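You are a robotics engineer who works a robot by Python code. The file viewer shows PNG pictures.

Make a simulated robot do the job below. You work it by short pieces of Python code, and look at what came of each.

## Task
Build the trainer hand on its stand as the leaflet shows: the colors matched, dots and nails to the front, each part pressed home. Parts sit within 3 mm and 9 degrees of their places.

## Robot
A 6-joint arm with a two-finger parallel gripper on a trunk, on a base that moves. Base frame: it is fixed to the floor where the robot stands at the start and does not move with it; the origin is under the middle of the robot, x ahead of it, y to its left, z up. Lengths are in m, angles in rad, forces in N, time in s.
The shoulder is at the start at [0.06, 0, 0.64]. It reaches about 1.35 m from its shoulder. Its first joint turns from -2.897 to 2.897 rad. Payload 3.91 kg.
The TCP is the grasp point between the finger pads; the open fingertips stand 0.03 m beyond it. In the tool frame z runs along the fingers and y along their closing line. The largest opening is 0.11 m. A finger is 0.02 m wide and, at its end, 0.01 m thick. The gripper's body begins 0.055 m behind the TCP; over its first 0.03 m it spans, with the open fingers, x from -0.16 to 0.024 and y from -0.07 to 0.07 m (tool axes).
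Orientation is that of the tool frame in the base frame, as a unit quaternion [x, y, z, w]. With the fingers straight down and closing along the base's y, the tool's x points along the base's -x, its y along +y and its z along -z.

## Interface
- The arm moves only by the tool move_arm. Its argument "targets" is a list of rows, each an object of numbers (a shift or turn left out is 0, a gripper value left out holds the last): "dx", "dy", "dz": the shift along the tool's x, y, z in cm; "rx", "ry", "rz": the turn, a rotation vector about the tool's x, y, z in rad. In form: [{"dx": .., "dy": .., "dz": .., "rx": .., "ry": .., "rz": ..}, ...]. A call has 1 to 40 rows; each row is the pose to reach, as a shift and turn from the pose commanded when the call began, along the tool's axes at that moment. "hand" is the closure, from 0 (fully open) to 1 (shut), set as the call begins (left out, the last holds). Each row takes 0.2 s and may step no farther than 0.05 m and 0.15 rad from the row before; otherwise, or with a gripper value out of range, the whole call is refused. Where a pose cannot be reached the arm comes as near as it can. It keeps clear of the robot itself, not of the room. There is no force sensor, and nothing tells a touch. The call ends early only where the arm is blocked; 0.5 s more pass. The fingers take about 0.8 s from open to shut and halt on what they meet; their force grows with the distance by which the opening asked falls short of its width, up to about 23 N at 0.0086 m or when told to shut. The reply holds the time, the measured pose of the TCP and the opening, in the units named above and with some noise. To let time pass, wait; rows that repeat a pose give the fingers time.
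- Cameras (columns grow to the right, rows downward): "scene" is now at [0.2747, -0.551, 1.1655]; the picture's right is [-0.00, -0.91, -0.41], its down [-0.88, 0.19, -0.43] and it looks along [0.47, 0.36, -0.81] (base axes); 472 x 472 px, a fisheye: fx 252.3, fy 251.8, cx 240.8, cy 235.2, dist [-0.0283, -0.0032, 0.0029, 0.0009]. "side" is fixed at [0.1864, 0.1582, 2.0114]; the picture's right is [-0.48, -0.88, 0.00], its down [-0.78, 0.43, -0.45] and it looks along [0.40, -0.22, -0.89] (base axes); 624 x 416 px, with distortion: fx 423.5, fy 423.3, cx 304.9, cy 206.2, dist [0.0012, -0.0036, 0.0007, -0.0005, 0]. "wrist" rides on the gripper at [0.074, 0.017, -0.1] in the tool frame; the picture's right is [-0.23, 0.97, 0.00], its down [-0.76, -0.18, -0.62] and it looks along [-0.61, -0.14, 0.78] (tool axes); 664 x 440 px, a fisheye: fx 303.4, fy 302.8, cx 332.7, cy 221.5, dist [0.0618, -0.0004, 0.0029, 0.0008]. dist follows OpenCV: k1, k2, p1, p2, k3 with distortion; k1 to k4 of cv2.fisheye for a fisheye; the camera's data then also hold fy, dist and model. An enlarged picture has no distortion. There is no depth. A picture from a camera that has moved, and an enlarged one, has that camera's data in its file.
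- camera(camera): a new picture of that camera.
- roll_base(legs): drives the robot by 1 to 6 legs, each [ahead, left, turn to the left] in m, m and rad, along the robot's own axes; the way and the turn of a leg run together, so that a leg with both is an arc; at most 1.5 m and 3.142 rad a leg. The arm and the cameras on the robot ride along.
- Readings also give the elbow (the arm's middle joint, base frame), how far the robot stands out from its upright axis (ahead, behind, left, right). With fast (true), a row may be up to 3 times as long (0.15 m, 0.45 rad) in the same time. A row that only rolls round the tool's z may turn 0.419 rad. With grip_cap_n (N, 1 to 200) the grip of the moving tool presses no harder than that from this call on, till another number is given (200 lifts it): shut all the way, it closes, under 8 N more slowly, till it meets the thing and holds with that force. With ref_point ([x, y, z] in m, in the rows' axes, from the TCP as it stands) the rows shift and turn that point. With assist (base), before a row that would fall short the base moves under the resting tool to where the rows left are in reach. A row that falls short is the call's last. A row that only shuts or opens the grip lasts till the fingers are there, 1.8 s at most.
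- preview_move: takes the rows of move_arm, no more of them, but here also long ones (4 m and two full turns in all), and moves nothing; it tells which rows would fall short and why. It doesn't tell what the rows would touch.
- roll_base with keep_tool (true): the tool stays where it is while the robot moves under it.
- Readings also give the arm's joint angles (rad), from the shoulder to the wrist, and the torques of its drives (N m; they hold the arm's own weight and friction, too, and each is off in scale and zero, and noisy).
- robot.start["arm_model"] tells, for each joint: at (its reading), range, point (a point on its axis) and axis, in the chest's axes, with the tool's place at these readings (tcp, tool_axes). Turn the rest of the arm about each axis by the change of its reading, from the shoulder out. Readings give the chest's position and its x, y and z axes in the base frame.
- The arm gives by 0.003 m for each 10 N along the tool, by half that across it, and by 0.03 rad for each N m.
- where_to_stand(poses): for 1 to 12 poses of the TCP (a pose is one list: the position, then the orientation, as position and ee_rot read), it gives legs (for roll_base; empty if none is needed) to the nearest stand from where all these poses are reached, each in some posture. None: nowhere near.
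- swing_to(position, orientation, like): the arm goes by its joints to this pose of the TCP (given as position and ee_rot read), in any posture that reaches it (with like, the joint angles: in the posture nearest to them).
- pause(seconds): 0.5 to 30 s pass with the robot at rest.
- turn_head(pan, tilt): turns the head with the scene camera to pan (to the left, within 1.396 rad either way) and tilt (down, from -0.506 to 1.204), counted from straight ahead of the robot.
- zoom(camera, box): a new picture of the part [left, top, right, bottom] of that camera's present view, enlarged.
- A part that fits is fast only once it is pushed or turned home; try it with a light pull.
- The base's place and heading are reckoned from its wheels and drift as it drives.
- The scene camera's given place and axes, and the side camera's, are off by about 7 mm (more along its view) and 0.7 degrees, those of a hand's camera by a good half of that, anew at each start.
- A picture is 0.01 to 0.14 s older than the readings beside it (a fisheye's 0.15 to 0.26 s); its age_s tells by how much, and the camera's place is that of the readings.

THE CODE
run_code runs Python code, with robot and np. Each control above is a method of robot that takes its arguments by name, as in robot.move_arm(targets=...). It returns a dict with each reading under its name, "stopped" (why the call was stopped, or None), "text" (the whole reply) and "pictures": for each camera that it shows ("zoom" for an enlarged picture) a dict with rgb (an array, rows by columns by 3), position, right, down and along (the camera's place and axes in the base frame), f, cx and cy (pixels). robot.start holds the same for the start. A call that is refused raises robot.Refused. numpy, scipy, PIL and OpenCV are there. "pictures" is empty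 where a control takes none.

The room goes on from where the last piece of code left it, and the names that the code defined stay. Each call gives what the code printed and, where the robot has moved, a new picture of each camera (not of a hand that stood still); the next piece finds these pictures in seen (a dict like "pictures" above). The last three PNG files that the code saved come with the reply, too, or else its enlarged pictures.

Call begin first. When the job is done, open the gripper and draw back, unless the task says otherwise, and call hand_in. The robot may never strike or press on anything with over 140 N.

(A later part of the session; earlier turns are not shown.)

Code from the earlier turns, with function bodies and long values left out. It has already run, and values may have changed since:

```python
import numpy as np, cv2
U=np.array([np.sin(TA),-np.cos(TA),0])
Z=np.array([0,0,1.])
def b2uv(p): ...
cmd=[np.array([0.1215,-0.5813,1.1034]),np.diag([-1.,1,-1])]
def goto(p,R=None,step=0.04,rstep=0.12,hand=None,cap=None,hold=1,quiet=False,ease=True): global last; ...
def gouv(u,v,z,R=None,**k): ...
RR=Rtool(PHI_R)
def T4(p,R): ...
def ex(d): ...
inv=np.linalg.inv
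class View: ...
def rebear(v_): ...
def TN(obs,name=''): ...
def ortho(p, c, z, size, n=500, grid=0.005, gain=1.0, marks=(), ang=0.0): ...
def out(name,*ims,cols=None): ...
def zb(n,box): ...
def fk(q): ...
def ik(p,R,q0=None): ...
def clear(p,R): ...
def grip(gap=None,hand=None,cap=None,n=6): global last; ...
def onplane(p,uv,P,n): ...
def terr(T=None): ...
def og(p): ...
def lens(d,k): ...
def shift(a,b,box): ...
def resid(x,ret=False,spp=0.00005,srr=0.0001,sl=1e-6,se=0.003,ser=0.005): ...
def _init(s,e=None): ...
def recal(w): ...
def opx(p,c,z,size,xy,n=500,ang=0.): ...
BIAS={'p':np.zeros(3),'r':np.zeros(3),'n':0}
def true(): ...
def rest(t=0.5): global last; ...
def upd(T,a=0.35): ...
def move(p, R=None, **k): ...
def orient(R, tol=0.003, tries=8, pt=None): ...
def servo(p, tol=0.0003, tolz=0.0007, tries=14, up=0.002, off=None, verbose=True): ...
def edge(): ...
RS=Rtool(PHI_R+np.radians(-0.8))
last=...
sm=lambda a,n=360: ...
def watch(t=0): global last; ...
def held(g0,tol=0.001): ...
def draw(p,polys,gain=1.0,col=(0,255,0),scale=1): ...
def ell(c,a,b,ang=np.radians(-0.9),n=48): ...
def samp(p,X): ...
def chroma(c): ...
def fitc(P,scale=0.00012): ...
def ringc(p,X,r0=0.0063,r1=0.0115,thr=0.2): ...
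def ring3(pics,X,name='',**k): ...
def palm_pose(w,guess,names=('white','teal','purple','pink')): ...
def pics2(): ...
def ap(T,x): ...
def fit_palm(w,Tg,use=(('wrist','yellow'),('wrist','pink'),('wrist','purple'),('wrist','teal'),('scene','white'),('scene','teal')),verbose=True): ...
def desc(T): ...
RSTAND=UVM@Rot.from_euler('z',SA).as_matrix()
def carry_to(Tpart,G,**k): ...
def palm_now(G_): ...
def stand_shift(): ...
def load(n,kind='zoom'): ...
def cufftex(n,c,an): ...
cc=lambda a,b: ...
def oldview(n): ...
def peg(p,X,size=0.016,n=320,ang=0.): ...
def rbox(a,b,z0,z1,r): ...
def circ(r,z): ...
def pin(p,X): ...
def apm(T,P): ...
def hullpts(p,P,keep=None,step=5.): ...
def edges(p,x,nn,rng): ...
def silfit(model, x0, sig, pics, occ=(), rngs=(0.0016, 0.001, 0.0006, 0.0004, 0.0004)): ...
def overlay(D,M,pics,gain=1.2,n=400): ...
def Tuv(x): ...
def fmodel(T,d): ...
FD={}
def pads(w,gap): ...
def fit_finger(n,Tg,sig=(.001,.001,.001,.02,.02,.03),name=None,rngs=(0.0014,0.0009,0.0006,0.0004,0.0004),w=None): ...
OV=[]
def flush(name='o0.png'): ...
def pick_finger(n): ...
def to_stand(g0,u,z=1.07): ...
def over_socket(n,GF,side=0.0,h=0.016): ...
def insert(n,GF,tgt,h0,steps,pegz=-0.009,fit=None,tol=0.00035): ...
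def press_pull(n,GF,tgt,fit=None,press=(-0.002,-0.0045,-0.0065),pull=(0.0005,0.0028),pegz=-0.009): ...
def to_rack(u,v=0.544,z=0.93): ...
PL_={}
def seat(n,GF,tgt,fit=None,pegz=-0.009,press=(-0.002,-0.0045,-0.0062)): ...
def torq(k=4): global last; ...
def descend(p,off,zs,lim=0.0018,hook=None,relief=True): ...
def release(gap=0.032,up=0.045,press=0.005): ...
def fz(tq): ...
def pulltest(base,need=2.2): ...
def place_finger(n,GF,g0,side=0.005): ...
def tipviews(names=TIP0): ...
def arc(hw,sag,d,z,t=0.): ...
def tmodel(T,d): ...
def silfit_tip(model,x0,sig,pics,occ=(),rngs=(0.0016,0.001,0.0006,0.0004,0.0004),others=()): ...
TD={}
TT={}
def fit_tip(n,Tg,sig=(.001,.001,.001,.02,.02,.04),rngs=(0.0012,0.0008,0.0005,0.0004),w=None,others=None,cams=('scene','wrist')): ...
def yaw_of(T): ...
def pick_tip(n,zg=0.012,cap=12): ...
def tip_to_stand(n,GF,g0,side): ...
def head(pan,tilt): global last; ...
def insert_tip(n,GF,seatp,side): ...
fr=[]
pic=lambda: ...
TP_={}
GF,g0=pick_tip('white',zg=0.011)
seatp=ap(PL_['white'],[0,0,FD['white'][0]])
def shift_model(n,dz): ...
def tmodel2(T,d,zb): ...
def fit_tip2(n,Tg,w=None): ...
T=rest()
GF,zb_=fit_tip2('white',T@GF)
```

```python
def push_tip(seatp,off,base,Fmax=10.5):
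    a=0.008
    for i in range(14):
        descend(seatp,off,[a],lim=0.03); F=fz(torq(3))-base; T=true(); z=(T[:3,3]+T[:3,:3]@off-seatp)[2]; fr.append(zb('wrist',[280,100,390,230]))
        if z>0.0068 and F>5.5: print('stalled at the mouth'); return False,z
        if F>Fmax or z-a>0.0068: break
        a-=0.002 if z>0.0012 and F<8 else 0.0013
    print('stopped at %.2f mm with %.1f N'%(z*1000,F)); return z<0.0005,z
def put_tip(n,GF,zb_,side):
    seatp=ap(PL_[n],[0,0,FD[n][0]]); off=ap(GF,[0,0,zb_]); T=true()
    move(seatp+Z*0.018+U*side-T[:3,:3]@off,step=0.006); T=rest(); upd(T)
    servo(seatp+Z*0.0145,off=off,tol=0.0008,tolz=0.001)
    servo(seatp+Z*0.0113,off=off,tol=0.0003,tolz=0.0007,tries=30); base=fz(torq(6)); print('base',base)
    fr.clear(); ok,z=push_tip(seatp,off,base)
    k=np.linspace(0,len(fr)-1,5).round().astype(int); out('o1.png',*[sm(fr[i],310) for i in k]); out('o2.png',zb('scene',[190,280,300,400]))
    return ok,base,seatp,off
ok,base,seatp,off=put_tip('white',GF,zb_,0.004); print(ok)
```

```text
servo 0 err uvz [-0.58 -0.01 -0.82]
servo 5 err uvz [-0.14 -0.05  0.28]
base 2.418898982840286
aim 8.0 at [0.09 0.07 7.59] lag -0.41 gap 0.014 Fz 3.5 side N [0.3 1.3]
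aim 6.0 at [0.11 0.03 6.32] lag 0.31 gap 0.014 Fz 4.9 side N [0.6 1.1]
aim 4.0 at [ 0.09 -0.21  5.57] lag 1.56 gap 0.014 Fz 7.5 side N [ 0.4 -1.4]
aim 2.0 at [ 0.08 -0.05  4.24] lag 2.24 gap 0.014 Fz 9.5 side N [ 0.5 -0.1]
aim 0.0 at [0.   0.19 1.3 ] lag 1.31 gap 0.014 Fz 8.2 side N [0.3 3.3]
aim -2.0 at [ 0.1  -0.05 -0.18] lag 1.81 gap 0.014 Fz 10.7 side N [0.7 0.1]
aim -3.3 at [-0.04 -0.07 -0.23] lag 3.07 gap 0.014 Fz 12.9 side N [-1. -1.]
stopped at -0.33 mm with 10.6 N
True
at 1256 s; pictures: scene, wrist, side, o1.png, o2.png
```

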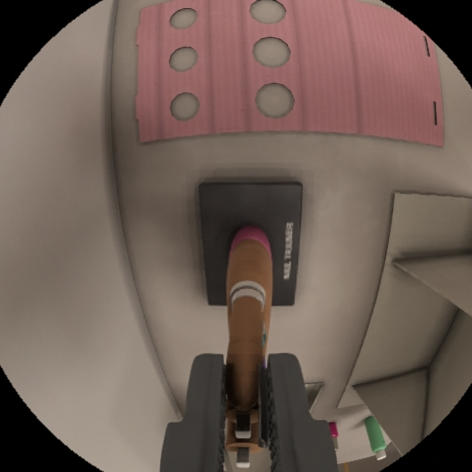

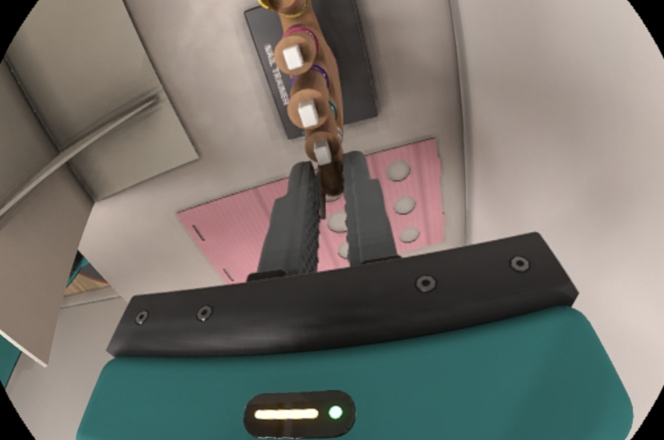

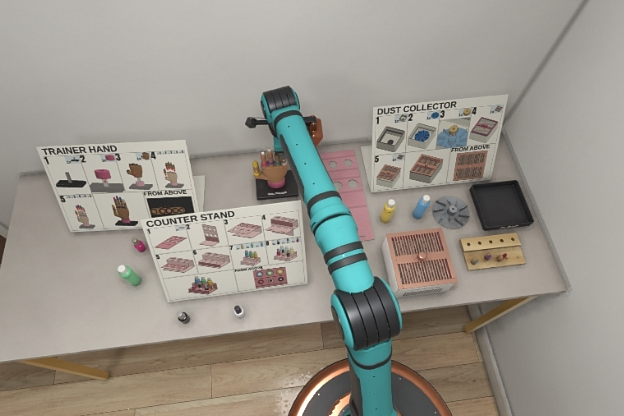

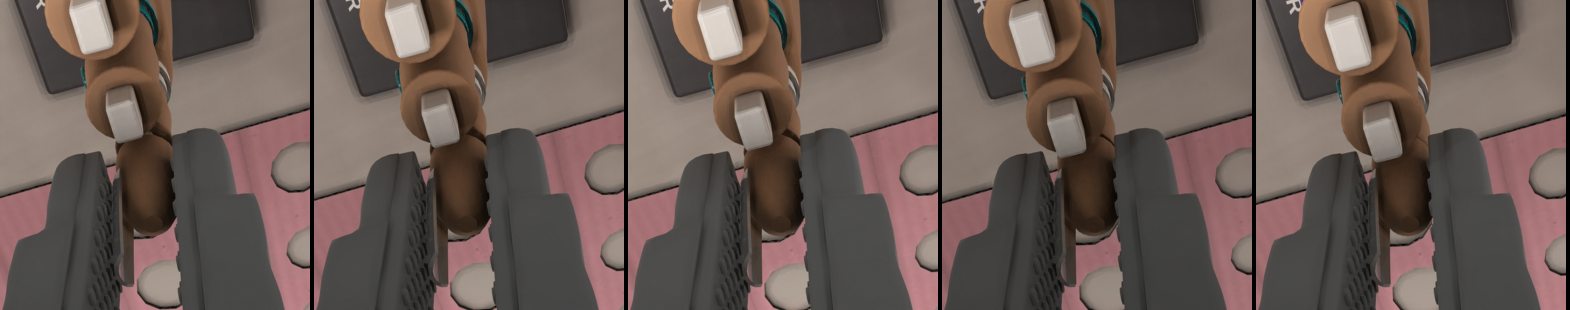

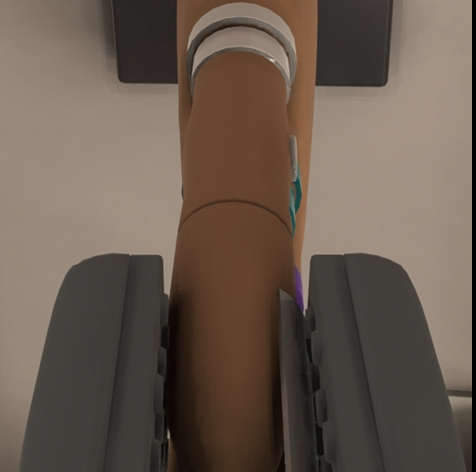

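```python
def force_to(F,base,p,tol=1.3,tries=5):
    # set the downward force on the held, seated part; p is the tool's seated position
    Fm=fz(torq(3))-base
    for i in range(tries):
        if abs(Fm-F)<tol: break
        a=(cmd[0]+BIAS['p']-p)[2]-0.85*(F-Fm)/2300
        descend(p,np.zeros(3),[max(min(a,0.0035),-0.009)],lim=0.03); Fm=fz(torq(3))-base
        if true()[2,3]-p[2]>0.0004: break
    rise=true()[2,3]-p[2]; print('   force %.1f N, height %.2f mm'%(Fm,rise*1000)); return Fm,rise
def finish_tip(base):
    p=true()[:3,3].copy(); force_to(12,base,p); p=true()[:3,3].copy()
    force_to(2,base,p,tol=2); F,rise=force_to(-3,base,p); good=rise<0.0004 and F<-1.5
    force_to(10,base,p,tol=2); force_to(3.5,base,p,tol=2)
    print('fast:',good)
    if good: grip(0.028,n=6); goto(cmd[0]+Z*0.045,step=0.006,quiet=True); rest()
    return good
assert finish_tip(base)
TP_['white'],_=fit_tip('white',T4(seatp-Z*0.0009,RSTAND),sig=(.0005,.0005,.0005,.01,.01,.04))
def to_rack(u,v=0.544,z=0.93):
    q=b2uv(cmd[0]); gouv(q[0],q[1],max(q[2],1.09),quiet=True,step=0.025)
    gouv(-0.06,0.78,1.09,RR,quiet=True); gouv(0.05,0.62,1.02,quiet=True); gouv(u,v,1.0,quiet=True); gouv(u,v,z,quiet=True,step=0.025)
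to_rack(0.37,v=0.49,z=0.94)
TT['teal']=Tuv(list(b2uv(TT['teal'][:3,3]))+[0,0,np.radians(0.7)])
GF,g0=pick_tip('teal',zg=0.0115); flush()
```

```text
aim -3.5 at [-0.09  0.01 -0.11] lag 3.41 gap 0.014 Fz 14.9 side N [-1.5 -1.1]
   force 12.8 N, height -0.11 mm
aim 0.6 at [-0.17  0.34  0.04] lag -0.52 gap 0.014 Fz 3.8 side N [-2.3  1.4]
   force 0.8 N, height 0.04 mm
aim 2.0 at [0.08 0.32 0.11] lag -1.92 gap 0.014 Fz 0.9 side N [-0.5  1.3]
   force -2.2 N, height 0.11 mm
aim -2.4 at [0.07 0.15 0.1 ] lag 2.54 gap 0.014 Fz 7.2 side N [-0.1  0.4]
aim -4.3 at [0.09 0.1  0.05] lag 4.35 gap 0.014 Fz 12.4 side N [ 0.1 -0.1]
   force 9.6 N, height 0.05 mm
aim -2.1 at [0.14 0.19 0.06] lag 2.16 gap 0.014 Fz 7.8 side N [0.  0.1]
   force 4.8 N, height 0.06 mm
fast: True
t=1284.2 uvz [-0.189   0.8347  0.9772] err(mm uvz) [-1.4082 -0.6013  0.6322] rot err [-0.0019  0.0027 -0.0015] gap 0.028 stopped None
white [-188.01  836.93  939.81   -0.89   -0.18   -0.71] change [  0.1   0.1   0.  -15.4  -3.4   3.4] inl 0.72 gap 0.028
t=1299.2 uvz [0.3605 0.4865 0.8903] err(mm uvz) [-0.4952 -0.5766  0.3   ] rot err [ 0.0005  0.0028 -0.0042] gap 0.0291 stopped None
orient 2 [-1.5  1.5 -1.3]
teal [361.59 487.5  767.25   0.01  -0.    -0.02] change [  0.6  -0.1  -0.1   0.2  -0.1 -12.6] inl 0.84 gap 0.0291
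servo 0 err uvz [-0.45  0.18 -0.26]
servo 4 err uvz [ 0.28 -0.28  0.24]
t=1318.8 uvz [0.3614 0.4872 0.8089] err(mm uvz) [-0.4511  0.1484  1.1644] rot err [ 0.0031 -0.0019  0.0005] gap 0.0155 stopped None
teal [360.79 486.91 767.42  -0.94   0.09  -0.21] change [ -0.8  -0.3   0.2 -16.6   1.7  -3.3] inl 0.81 gap 0.0155
teal [360.98 487.12 779.79  -1.1   -0.04  -0.17] change [ 0.   0.   0.1 -2.3 -2.4  0.7] inl 0.80 gap 0.0154
at 1322 s; pictures: scene, wrist, side, o0.png
```

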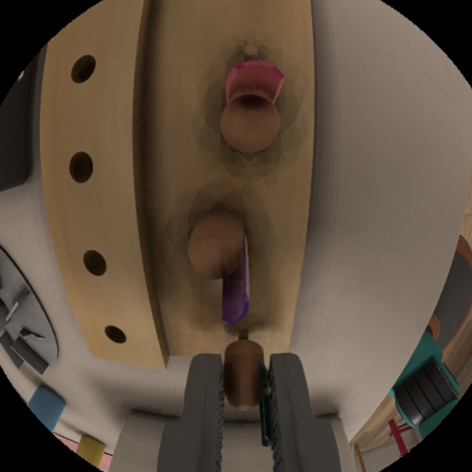

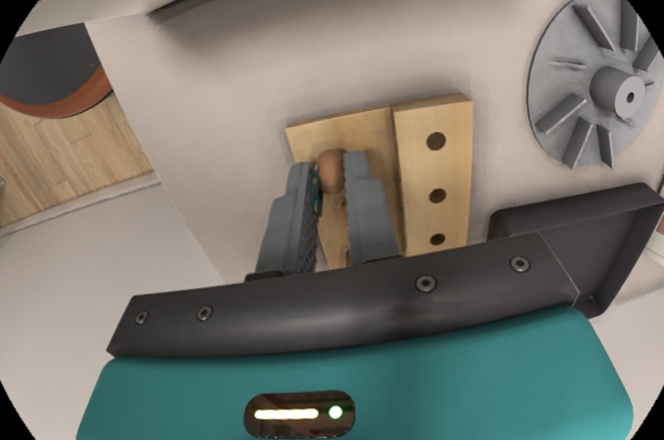

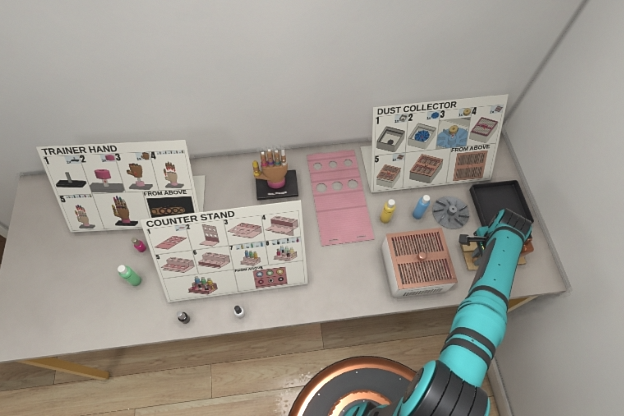

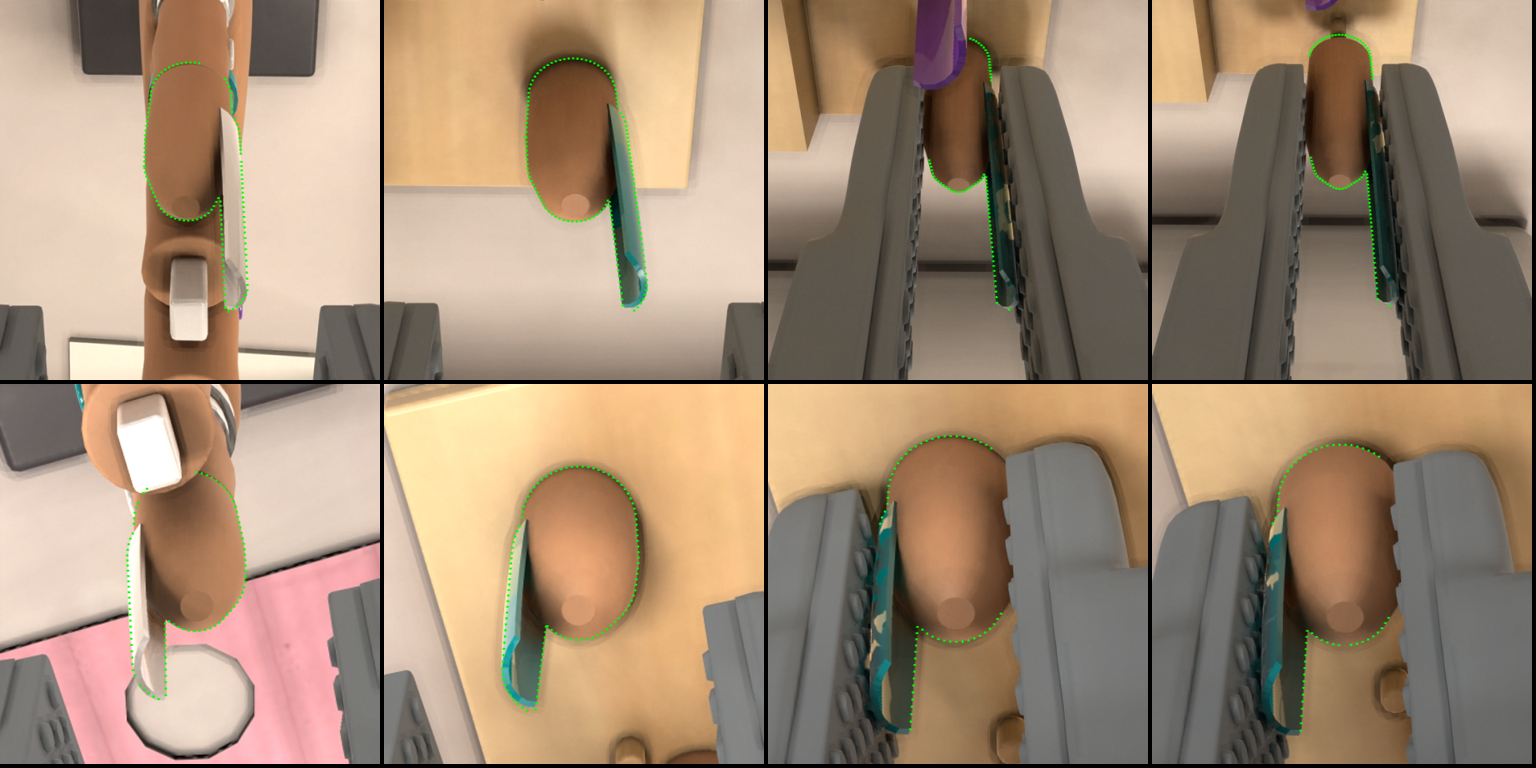

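```python
def tip_to_stand(n,GF,g0):
    goto(cmd[0]+Z*0.05,step=0.008,quiet=True); held(g0)
    q=b2uv(cmd[0]); gouv(min(max(q[0],0.39),0.47),0.52,q[2]+0.01,RS,step=0.008,rstep=0.06,quiet=True); held(g0)
    seatp=ap(PL_[n],[0,0,FD[n][0]])
    to_stand(g0,-0.15,1.09); T=rest(); upd(T,0.8)
    GF,zb_=fit_tip2(n,T@GF)
    Rt=(T4(seatp,RSTAND)@inv(GF))[:3,:3]; goto(cmd[0],Rt,quiet=True); T=orient(Rt,tol=0.004)
    GF,zb_=fit_tip2(n,T@GF)
    p=seatp.copy(); p[2]=1.04; move(p-T[:3,:3]@GF[:3,3],step=0.012); T=rest(); upd(T,0.6); held(g0)
    GF,zb_=fit_tip2(n,T@GF); return GF,zb_
GF,zb_=tip_to_stand('teal',GF,g0); flush()
ok,base,seatp,off=put_tip('teal',GF,zb_,0.0); print(ok)
```

```text
teal [-151.78  837.33 1049.34   -1.62    0.7    -1.71] change [-0.06  0.03 -0.11 -3.48 12.83 -1.37  0.82] inl 0.96 gap 0.0154
orient 2 [-2.3 -3.4 -2.5]
teal [-151.5   838.91 1049.11   -0.21   -0.16   -1.09] change [ 0.01  0.02 -0.01 -1.37  0.66 -0.9   0.81] inl 0.91 gap 0.0154
teal [-207.63  836.11 1040.91   -0.19   -0.12   -1.15] change [ 0.   -0.01  0.01  0.13  0.77 -1.19  0.82] inl 0.91 gap 0.0154
servo 0 err uvz [ 0.1   0.34 -0.82]
servo 3 err uvz [-0.14  0.13 -0.22]
base 1.7663250252348814
aim 8.0 at [-0.04 -0.12  8.24] lag 0.23 gap 0.0154 Fz 2.2 side N [ 1.  -1.3]
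aim 6.0 at [-0.03  0.06  7.  ] lag 1.01 gap 0.0154 Fz 2.7 side N [0.2 0.2]
aim 4.0 at [-0.04  0.09  6.01] lag 2.01 gap 0.0154 Fz 5.6 side N [0.3 0.2]
aim 2.0 at [-0.1   0.02  4.52] lag 2.52 gap 0.0154 Fz 8.4 side N [ 0.5 -0. ]
aim 0.0 at [-0.08 -0.02  3.83] lag 3.83 gap 0.0154 Fz 9.3 side N [-0.1 -0.3]
aim -2.0 at [-0.    0.07  0.82] lag 2.82 gap 0.0154 Fz 7.8 side N [0.1 0.2]
aim -3.3 at [-0.01  0.07  0.02] lag 3.32 gap 0.0154 Fz 8.3 side N [-0.1  0.2]
aim -4.6 at [-0.12  0.06 -0.13] lag 4.46 gap 0.0154 Fz 9.2 side N [0.5 0.1]
aim -5.9 at [ 0.06 -0.1  -0.52] lag 5.38 gap 0.0154 Fz 14.0 side N [ 0.2 -2.6]
stopped at -0.52 mm with 11.3 N
True
at 1391 s; pictures: scene, wrist, side, o0.png, o1.png, o2.png
```

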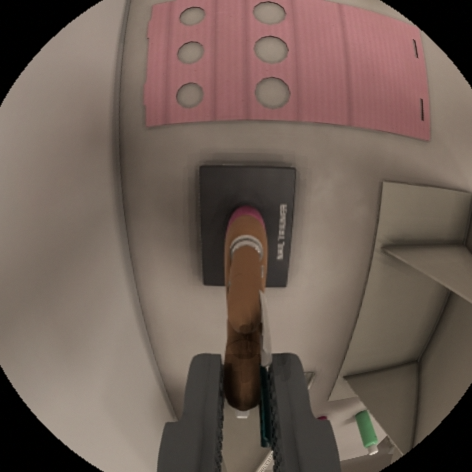

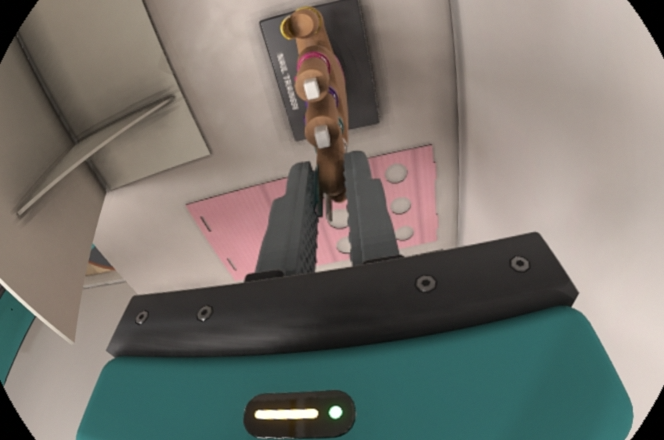

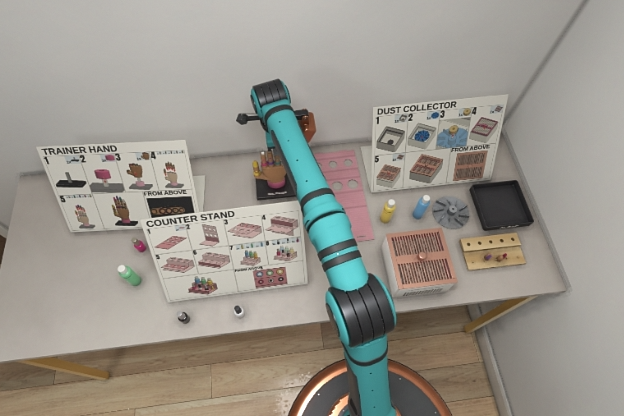

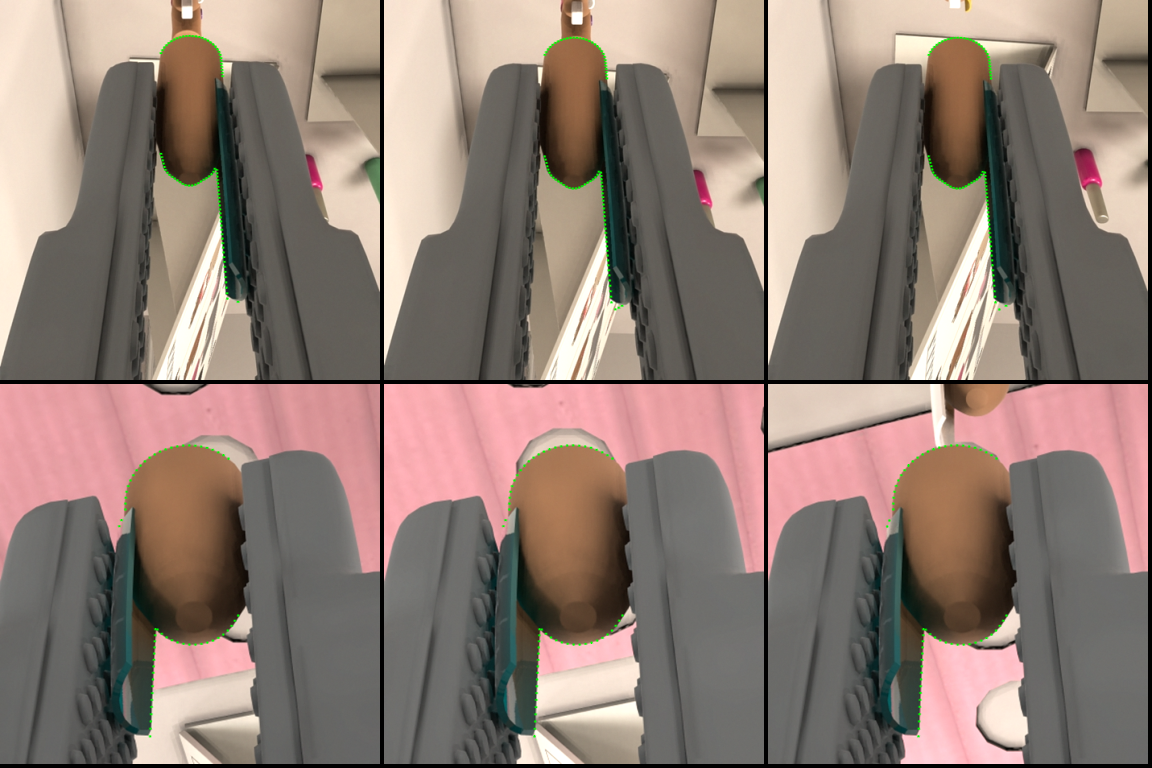

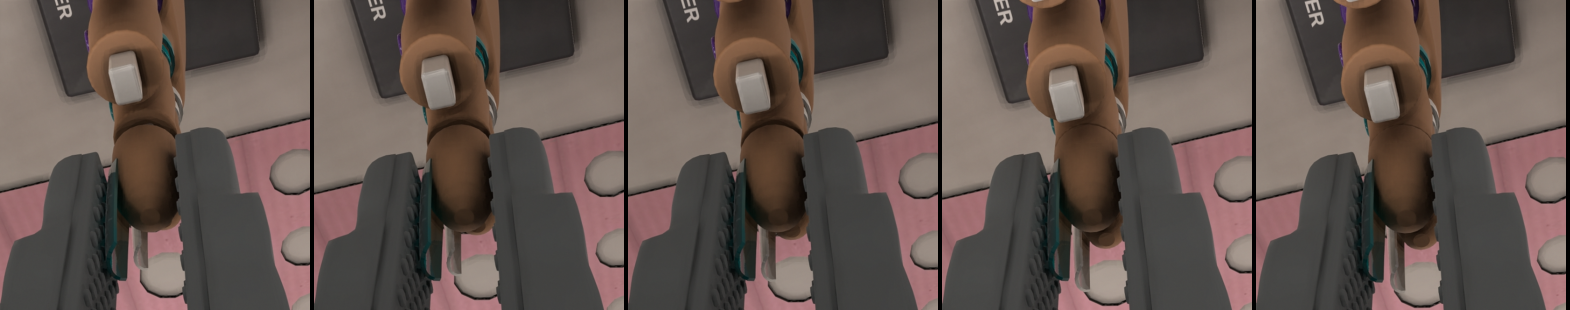

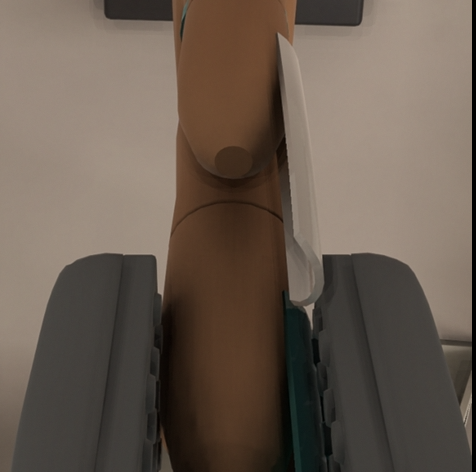

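```python
assert finish_tip(base)
TP_['teal'],_=fit_tip('teal',T4(seatp-Z*0.0009,RSTAND),sig=(.0005,.0005,.0005,.01,.01,.04))
to_rack(0.41,v=0.50,z=0.94)
GF,g0=pick_tip('purple',zg=0.012); flush()
```

```text
force 11.0 N, height -0.00 mm
aim -1.9 at [-0.14  0.42 -0.01] lag 1.85 gap 0.0154 Fz 7.4 side N [-1.7 -0.1]
aim -0.6 at [-0.04  0.51  0.01] lag 0.63 gap 0.0154 Fz 3.1 side N [-0.4  0.6]
   force 1.1 N, height 0.02 mm
aim 0.9 at [0.01 0.6  0.13] lag -0.73 gap 0.0154 Fz -2.6 side N [0.4 1.6]
aim 0.1 at [-0.18  0.31  0.17] lag 0.04 gap 0.0154 Fz 0.4 side N [-1.2 -1.3]
   force -2.6 N, height 0.16 mm
aim -4.4 at [-0.05 -0.12  0.08] lag 4.51 gap 0.0154 Fz 11.0 side N [-0.1 -3.5]
   force 8.7 N, height 0.08 mm
aim -2.5 at [-0.04  0.28  0.05] lag 2.60 gap 0.0154 Fz 6.5 side N [-0.1 -0.7]
   force 4.7 N, height 0.05 mm
fast: True
t=1418.9 uvz [-0.2073  0.835   0.9982] err(mm uvz) [-1.3768 -1.234   0.1692] rot err [-0.0008 -0.0012 -0.0012] gap 0.0283 stopped None
teal [-207.45  837.24  960.     -0.26   -0.28   -1.27] change [ 0.1 -0.   0.2 -4.4 -5.  -6.4] inl 0.81 gap 0.0283
t=1433.8 uvz [0.4064 0.4965 0.8924] err(mm uvz) [-1.1449  0.3099  2.4   ] rot err [0.0012 0.0025 0.0018] gap 0.0283 stopped None
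orient 0 [-2.8  1.9  2.8]
purple [408.02 496.36 767.44   0.01  -0.02 -30.35] change [ 0.3 -0.1 -0.   0.3 -0.2 -3. ] inl 0.87 gap 0.0283
servo 1 err uvz [ 0.23  0.71 -0.34]
servo 4 err uvz [ 0.15  0.14 -0.55]
t=1450.9 uvz [0.4072 0.4948 0.8084] err(mm uvz) [-0.989  -1.235   0.2047] rot err [0.0012 0.0025 0.0018] gap 0.0162 stopped None
purple [407.54 495.62 767.65  -1.96   1.06 -30.15] change [ -0.1  -0.2   0.2 -39.1  -1.    3.1] inl 0.73 gap 0.0162
purple [408.07 495.63 780.53  -2.3    0.89 -29.92] change [ 0.  -0.1 -0.  -3.6 -5.6  3.9] inl 0.74 gap 0.0162
at 1454 s; pictures: scene, wrist, side, o0.png
```

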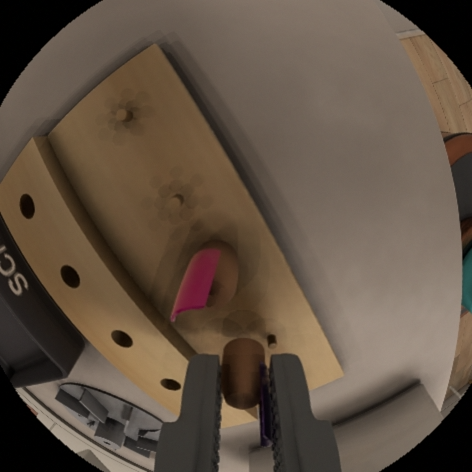

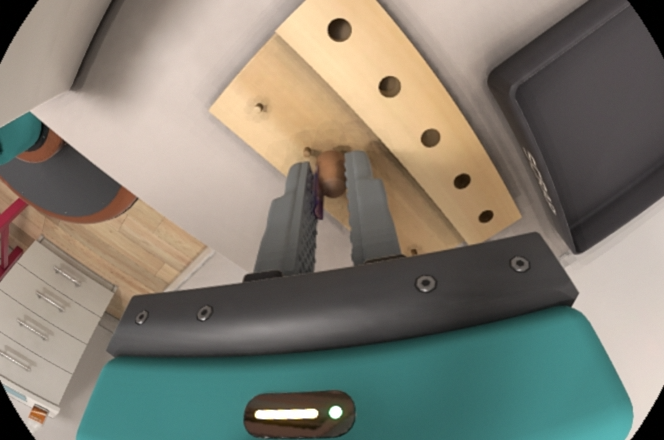

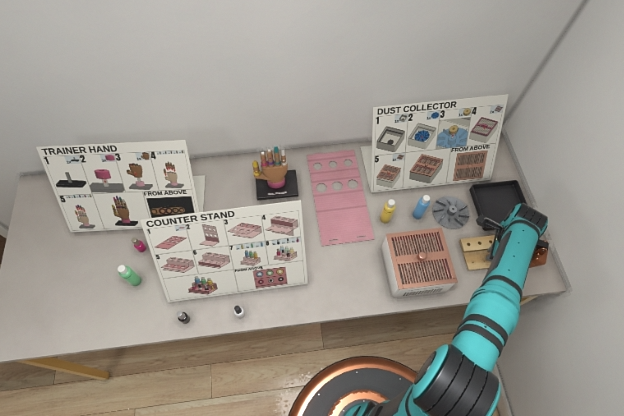

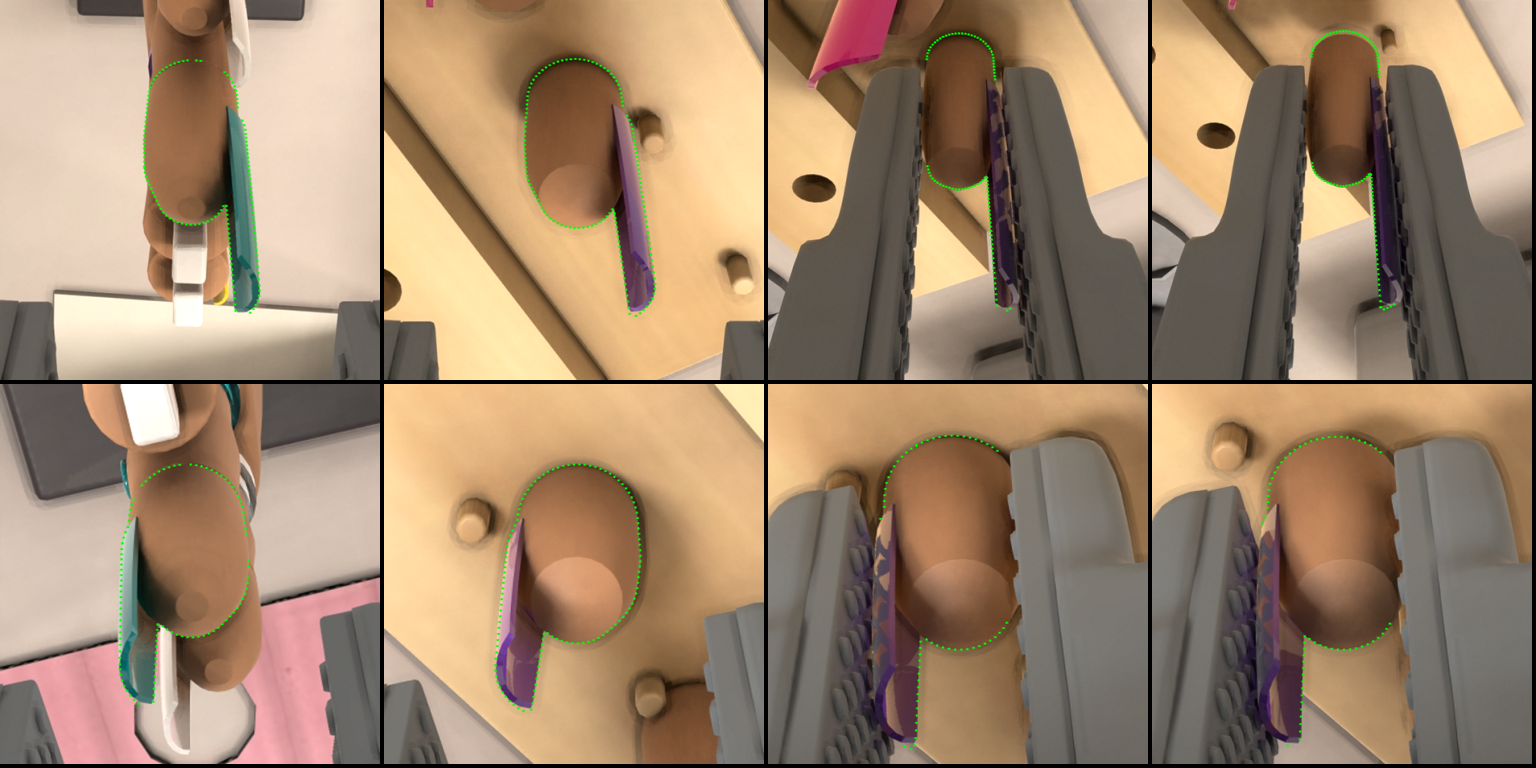

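```python
GF,zb_=tip_to_stand('purple',GF,g0); flush()
ok,base,seatp,off=put_tip('purple',GF,zb_,-0.001); print(ok)
```

```text
purple [-150.54  838.47 1049.29   -2.26    0.53   -1.32] change [-0.05  0.05 -0.08  1.89 15.95 -7.87  0.85] inl 0.92 gap 0.0162
orient 0 [1.1 1.  1.5]
purple [-150.74  839.83 1048.89    0.01    0.09   -0.83] change [ 0.    0.    0.01 -0.95  0.48 -0.3   0.85] inl 0.91 gap 0.0162
purple [-227.29  836.91 1040.07    0.06    0.19   -0.81] change [-0.03 -0.    0.    0.83  2.14  0.32  0.87] inl 0.92 gap 0.0162
servo 0 err uvz [ 0.04 -0.66 -0.  ]
servo 19 err uvz [-0.22 -0.01 -0.  ]
base 1.3022556099076046
aim 8.0 at [ 0.33 -0.08  8.22] lag 0.22 gap 0.0162 Fz 1.5 side N [ 0.5 -0.3]
aim 6.0 at [0.29 0.37 6.97] lag 0.98 gap 0.0162 Fz 3.6 side N [-0.1  2.9]
aim 4.0 at [0.25 0.14 5.99] lag 1.98 gap 0.0162 Fz 4.8 side N [0.2 0.9]
aim 2.0 at [ 0.47 -0.02  5.02] lag 3.01 gap 0.0162 Fz 6.7 side N [ 1.9 -0. ]
aim 0.0 at [ 0.19 -0.01  4.34] lag 4.34 gap 0.0162 Fz 7.9 side N [-0.8  0.1]
aim -2.0 at [ 0.15 -0.01  0.98] lag 2.98 gap 0.0162 Fz 8.0 side N [-0.3 -0. ]
aim -3.3 at [ 0.28 -0.05  0.08] lag 3.38 gap 0.0162 Fz 7.8 side N [-0.1 -0.1]
aim -4.6 at [-0.09 -0.03 -0.25] lag 4.35 gap 0.0162 Fz 11.5 side N [-1.  -0.9]
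aim -5.9 at [-0.33  0.05 -0.93] lag 4.97 gap 0.0162 Fz 13.2 side N [-1.9 -0.7]
stopped at -0.92 mm with 11.9 N
True
at 1549 s; pictures: scene, wrist, side, o0.png, o1.png, o2.png
```

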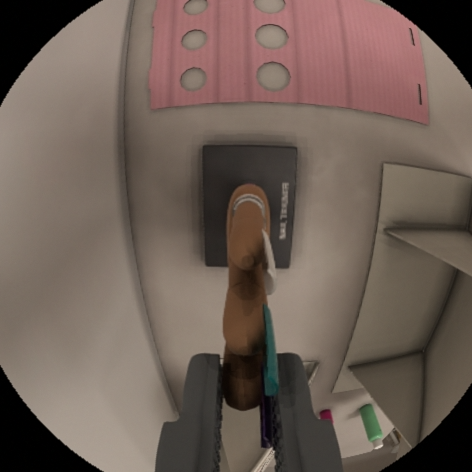

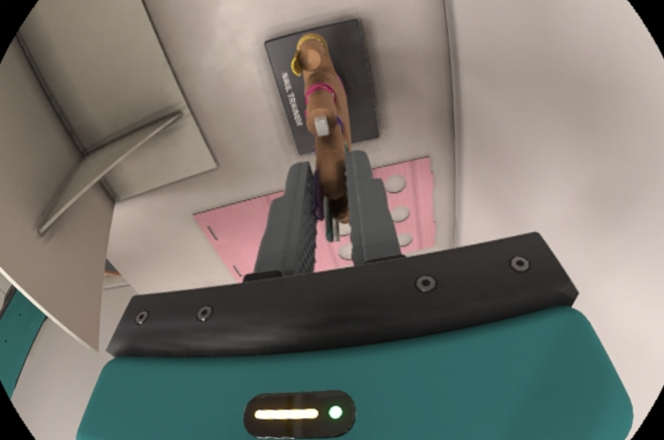

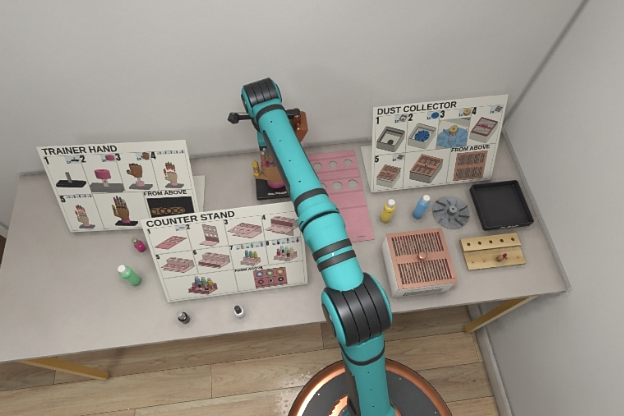

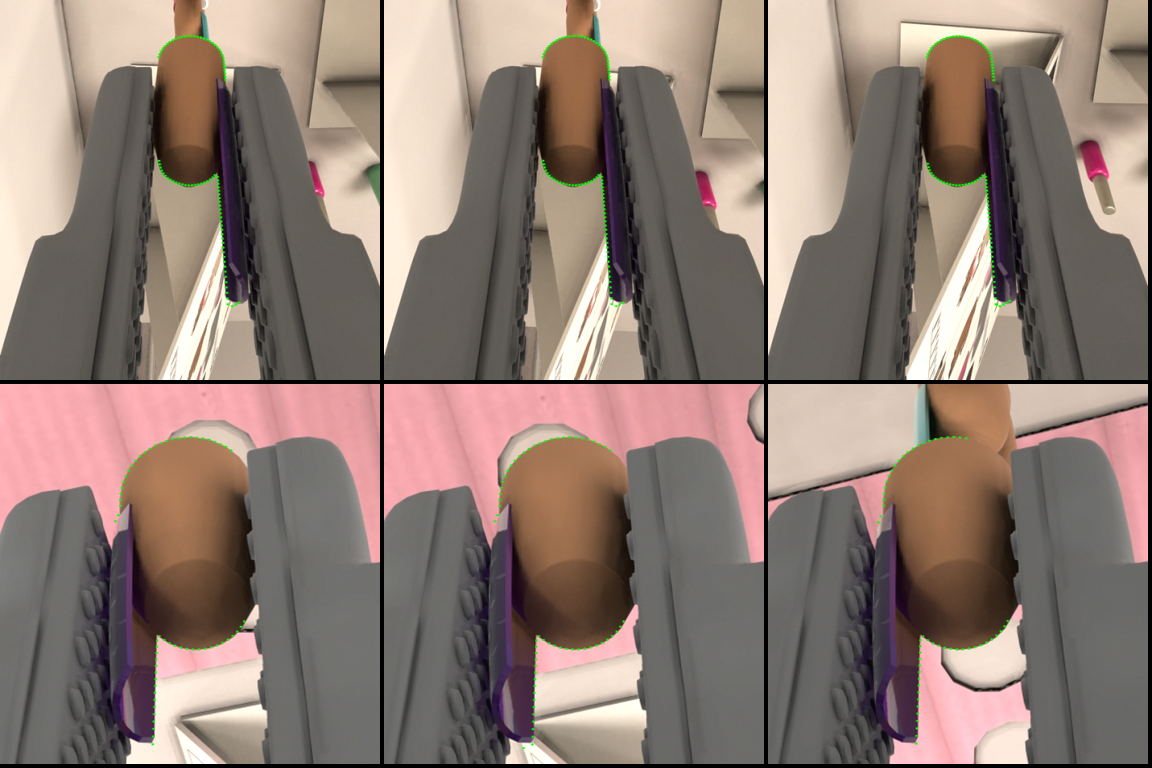

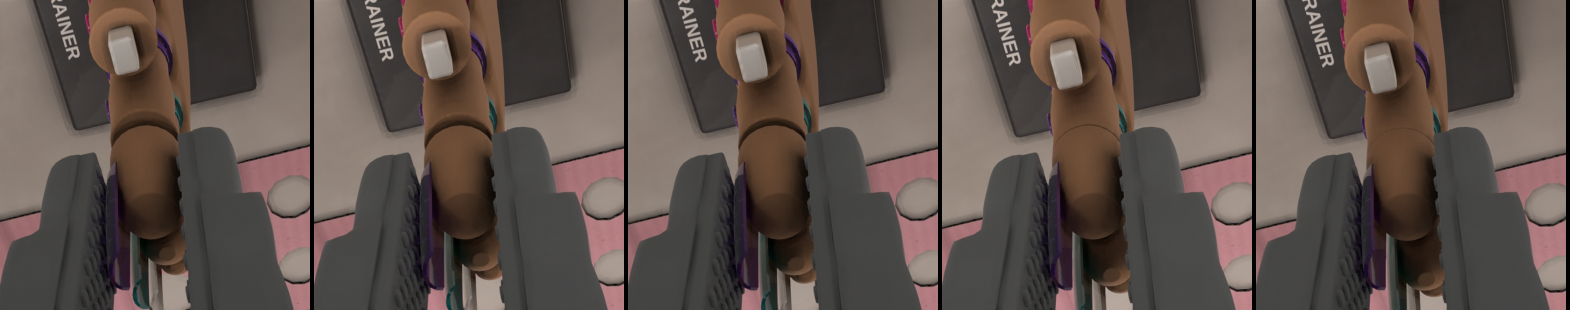

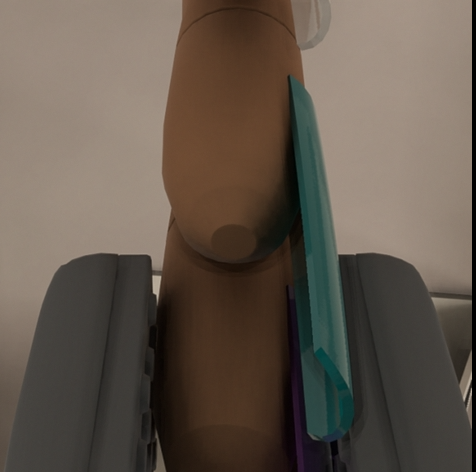

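```python
assert finish_tip(base)
TP_['purple'],_=fit_tip('purple',T4(seatp-Z*0.0009,RSTAND),sig=(.0005,.0005,.0005,.01,.01,.04))
to_rack(0.44,v=0.49,z=0.94)
GF,g0=pick_tip('pink',zg=0.0125); flush()
```

```text
force 12.0 N, height 0.00 mm
aim -1.5 at [-0.    0.22 -0.05] lag 1.41 gap 0.0162 Fz 5.4 side N [-1.9  0.9]
   force 3.8 N, height -0.05 mm
aim 1.2 at [ 0.17 -0.08  0.12] lag -1.10 gap 0.0162 Fz -2.8 side N [-0.2 -1.6]
aim 0.7 at [ 0.21 -0.17  0.12] lag -0.57 gap 0.0162 Fz -3.1 side N [ 0.2 -2.2]
aim 0.1 at [0.19 0.08 0.23] lag 0.12 gap 0.0162 Fz -0.0 side N [ 0.2 -0. ]
aim 0.6 at [0.19 0.08 0.22] lag -0.39 gap 0.0162 Fz -0.6 side N [-0.1  0.2]
   force -2.1 N, height 0.22 mm
aim -3.5 at [0.03 0.05 0.16] lag 3.71 gap 0.0162 Fz 6.5 side N [-0.8  0.3]
aim -5.2 at [ 0.18 -0.27  0.05] lag 5.21 gap 0.0162 Fz 11.7 side N [-0.9 -2.8]
   force 10.1 N, height 0.05 mm
aim -2.5 at [-0.02  0.05 -0.05] lag 2.48 gap 0.0162 Fz 7.0 side N [-2.4  0.1]
aim -1.7 at [-0.12  0.5  -0.02] lag 1.72 gap 0.0162 Fz 3.7 side N [-2.8  3.5]
   force 3.1 N, height -0.02 mm
fast: True
t=1587.1 uvz [-0.23    0.8385  1.0062] err(mm uvz) [-2.4015  2.0733 -0.5484] rot err [-0.0023  0.0041  0.0022] gap 0.0282 stopped None
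purple [-227.97  837.48  967.97   -0.43   -0.33   -1.06] change [ 0.   0.   0.1 -7.5 -5.8 -2.8] inl 0.78 gap 0.0282
t=1603.9 uvz [0.4425 0.4881 0.8903] err(mm uvz) [-1.0648  0.6273  0.3   ] rot err [-0.0055  0.003  -0.0025] gap 0.0282 stopped None
orient 0 [-0.2 -4.4 -3.8]
pink [443.22 487.47 767.42  -0.01   0.    90.78] change [-0.   0.  -0.   0.1  0.1 -2.7] inl 0.82 gap 0.0282
servo 0 err uvz [-0.43  0.2   0.68]
servo 3 err uvz [-0.19 -0.14 -0.42]
t=1617.6 uvz [0.443  0.4872 0.8086] err(mm uvz) [-1.5606  0.8525 -0.2198] rot err [-0.0032  0.0047 -0.0045] gap 0.0159 stopped None
pink [443.09 487.67 767.95   0.42  -1.53  91.09] change [  0.1   0.6   0.5 -26.9  -7.    5.4] inl 0.84 gap 0.0159
pink [443.37 487.55 779.65   0.43  -1.6   91.21] change [-0.  -0.   0.  -1.3 -0.1  2.1] inl 0.73 gap 0.0159
at 1621 s; pictures: scene, wrist, side, o0.png
```

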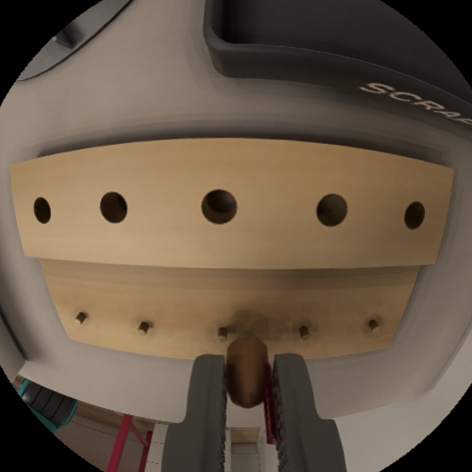

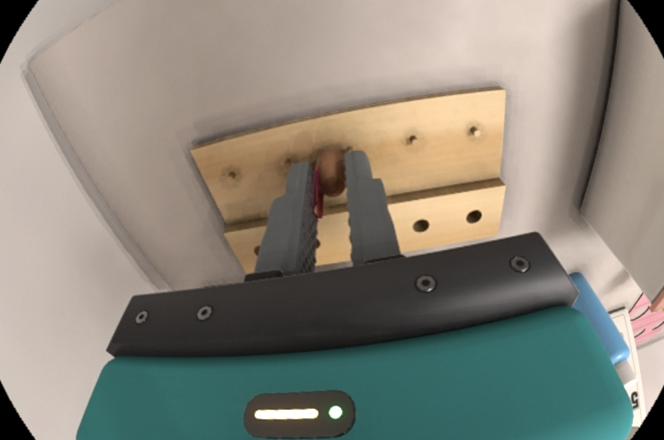

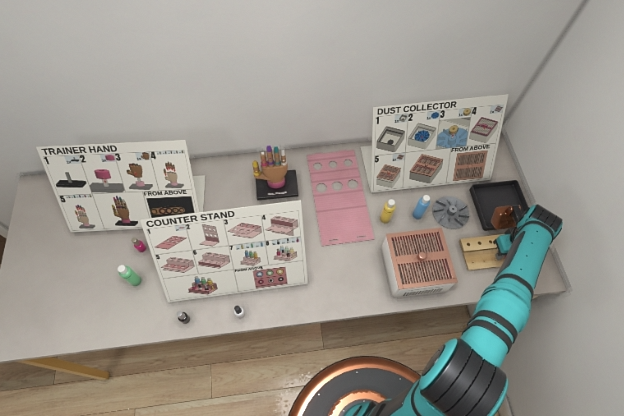

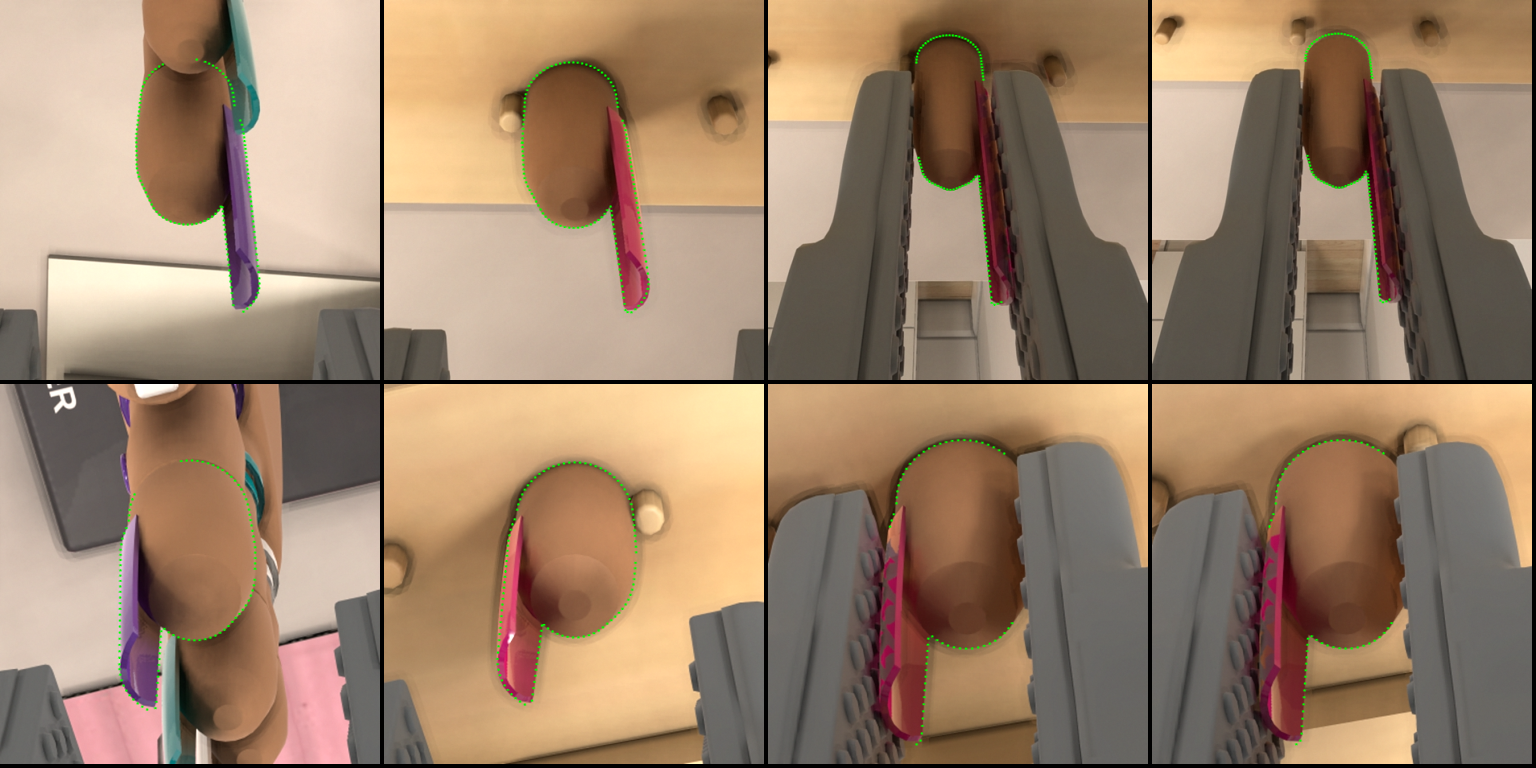

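```python
GF,zb_=tip_to_stand('pink',GF,g0); flush()
```

```text
pink [-150.62  838.74 1048.93   -1.71    0.36   -0.56] change [-0.08  0.08  0.   -1.8  14.66 -6.8   0.84] inl 0.95 gap 0.0159
orient 7 [-0.4 -3.7  2.3]
pink [-151.82  839.33 1048.75   -0.17   -0.16   -0.86] change [ 0.    0.01  0.   -2.59  0.9  -1.6   0.85] inl 0.95 gap 0.0159
pink [-249.19  837.7  1039.34   -0.18   -0.14   -0.74] change [-0.02 -0.    0.01 -0.43  0.54  2.01  0.84] inl 0.96 gap 0.0159
at 1662 s; pictures: scene, wrist, side, o0.png
```

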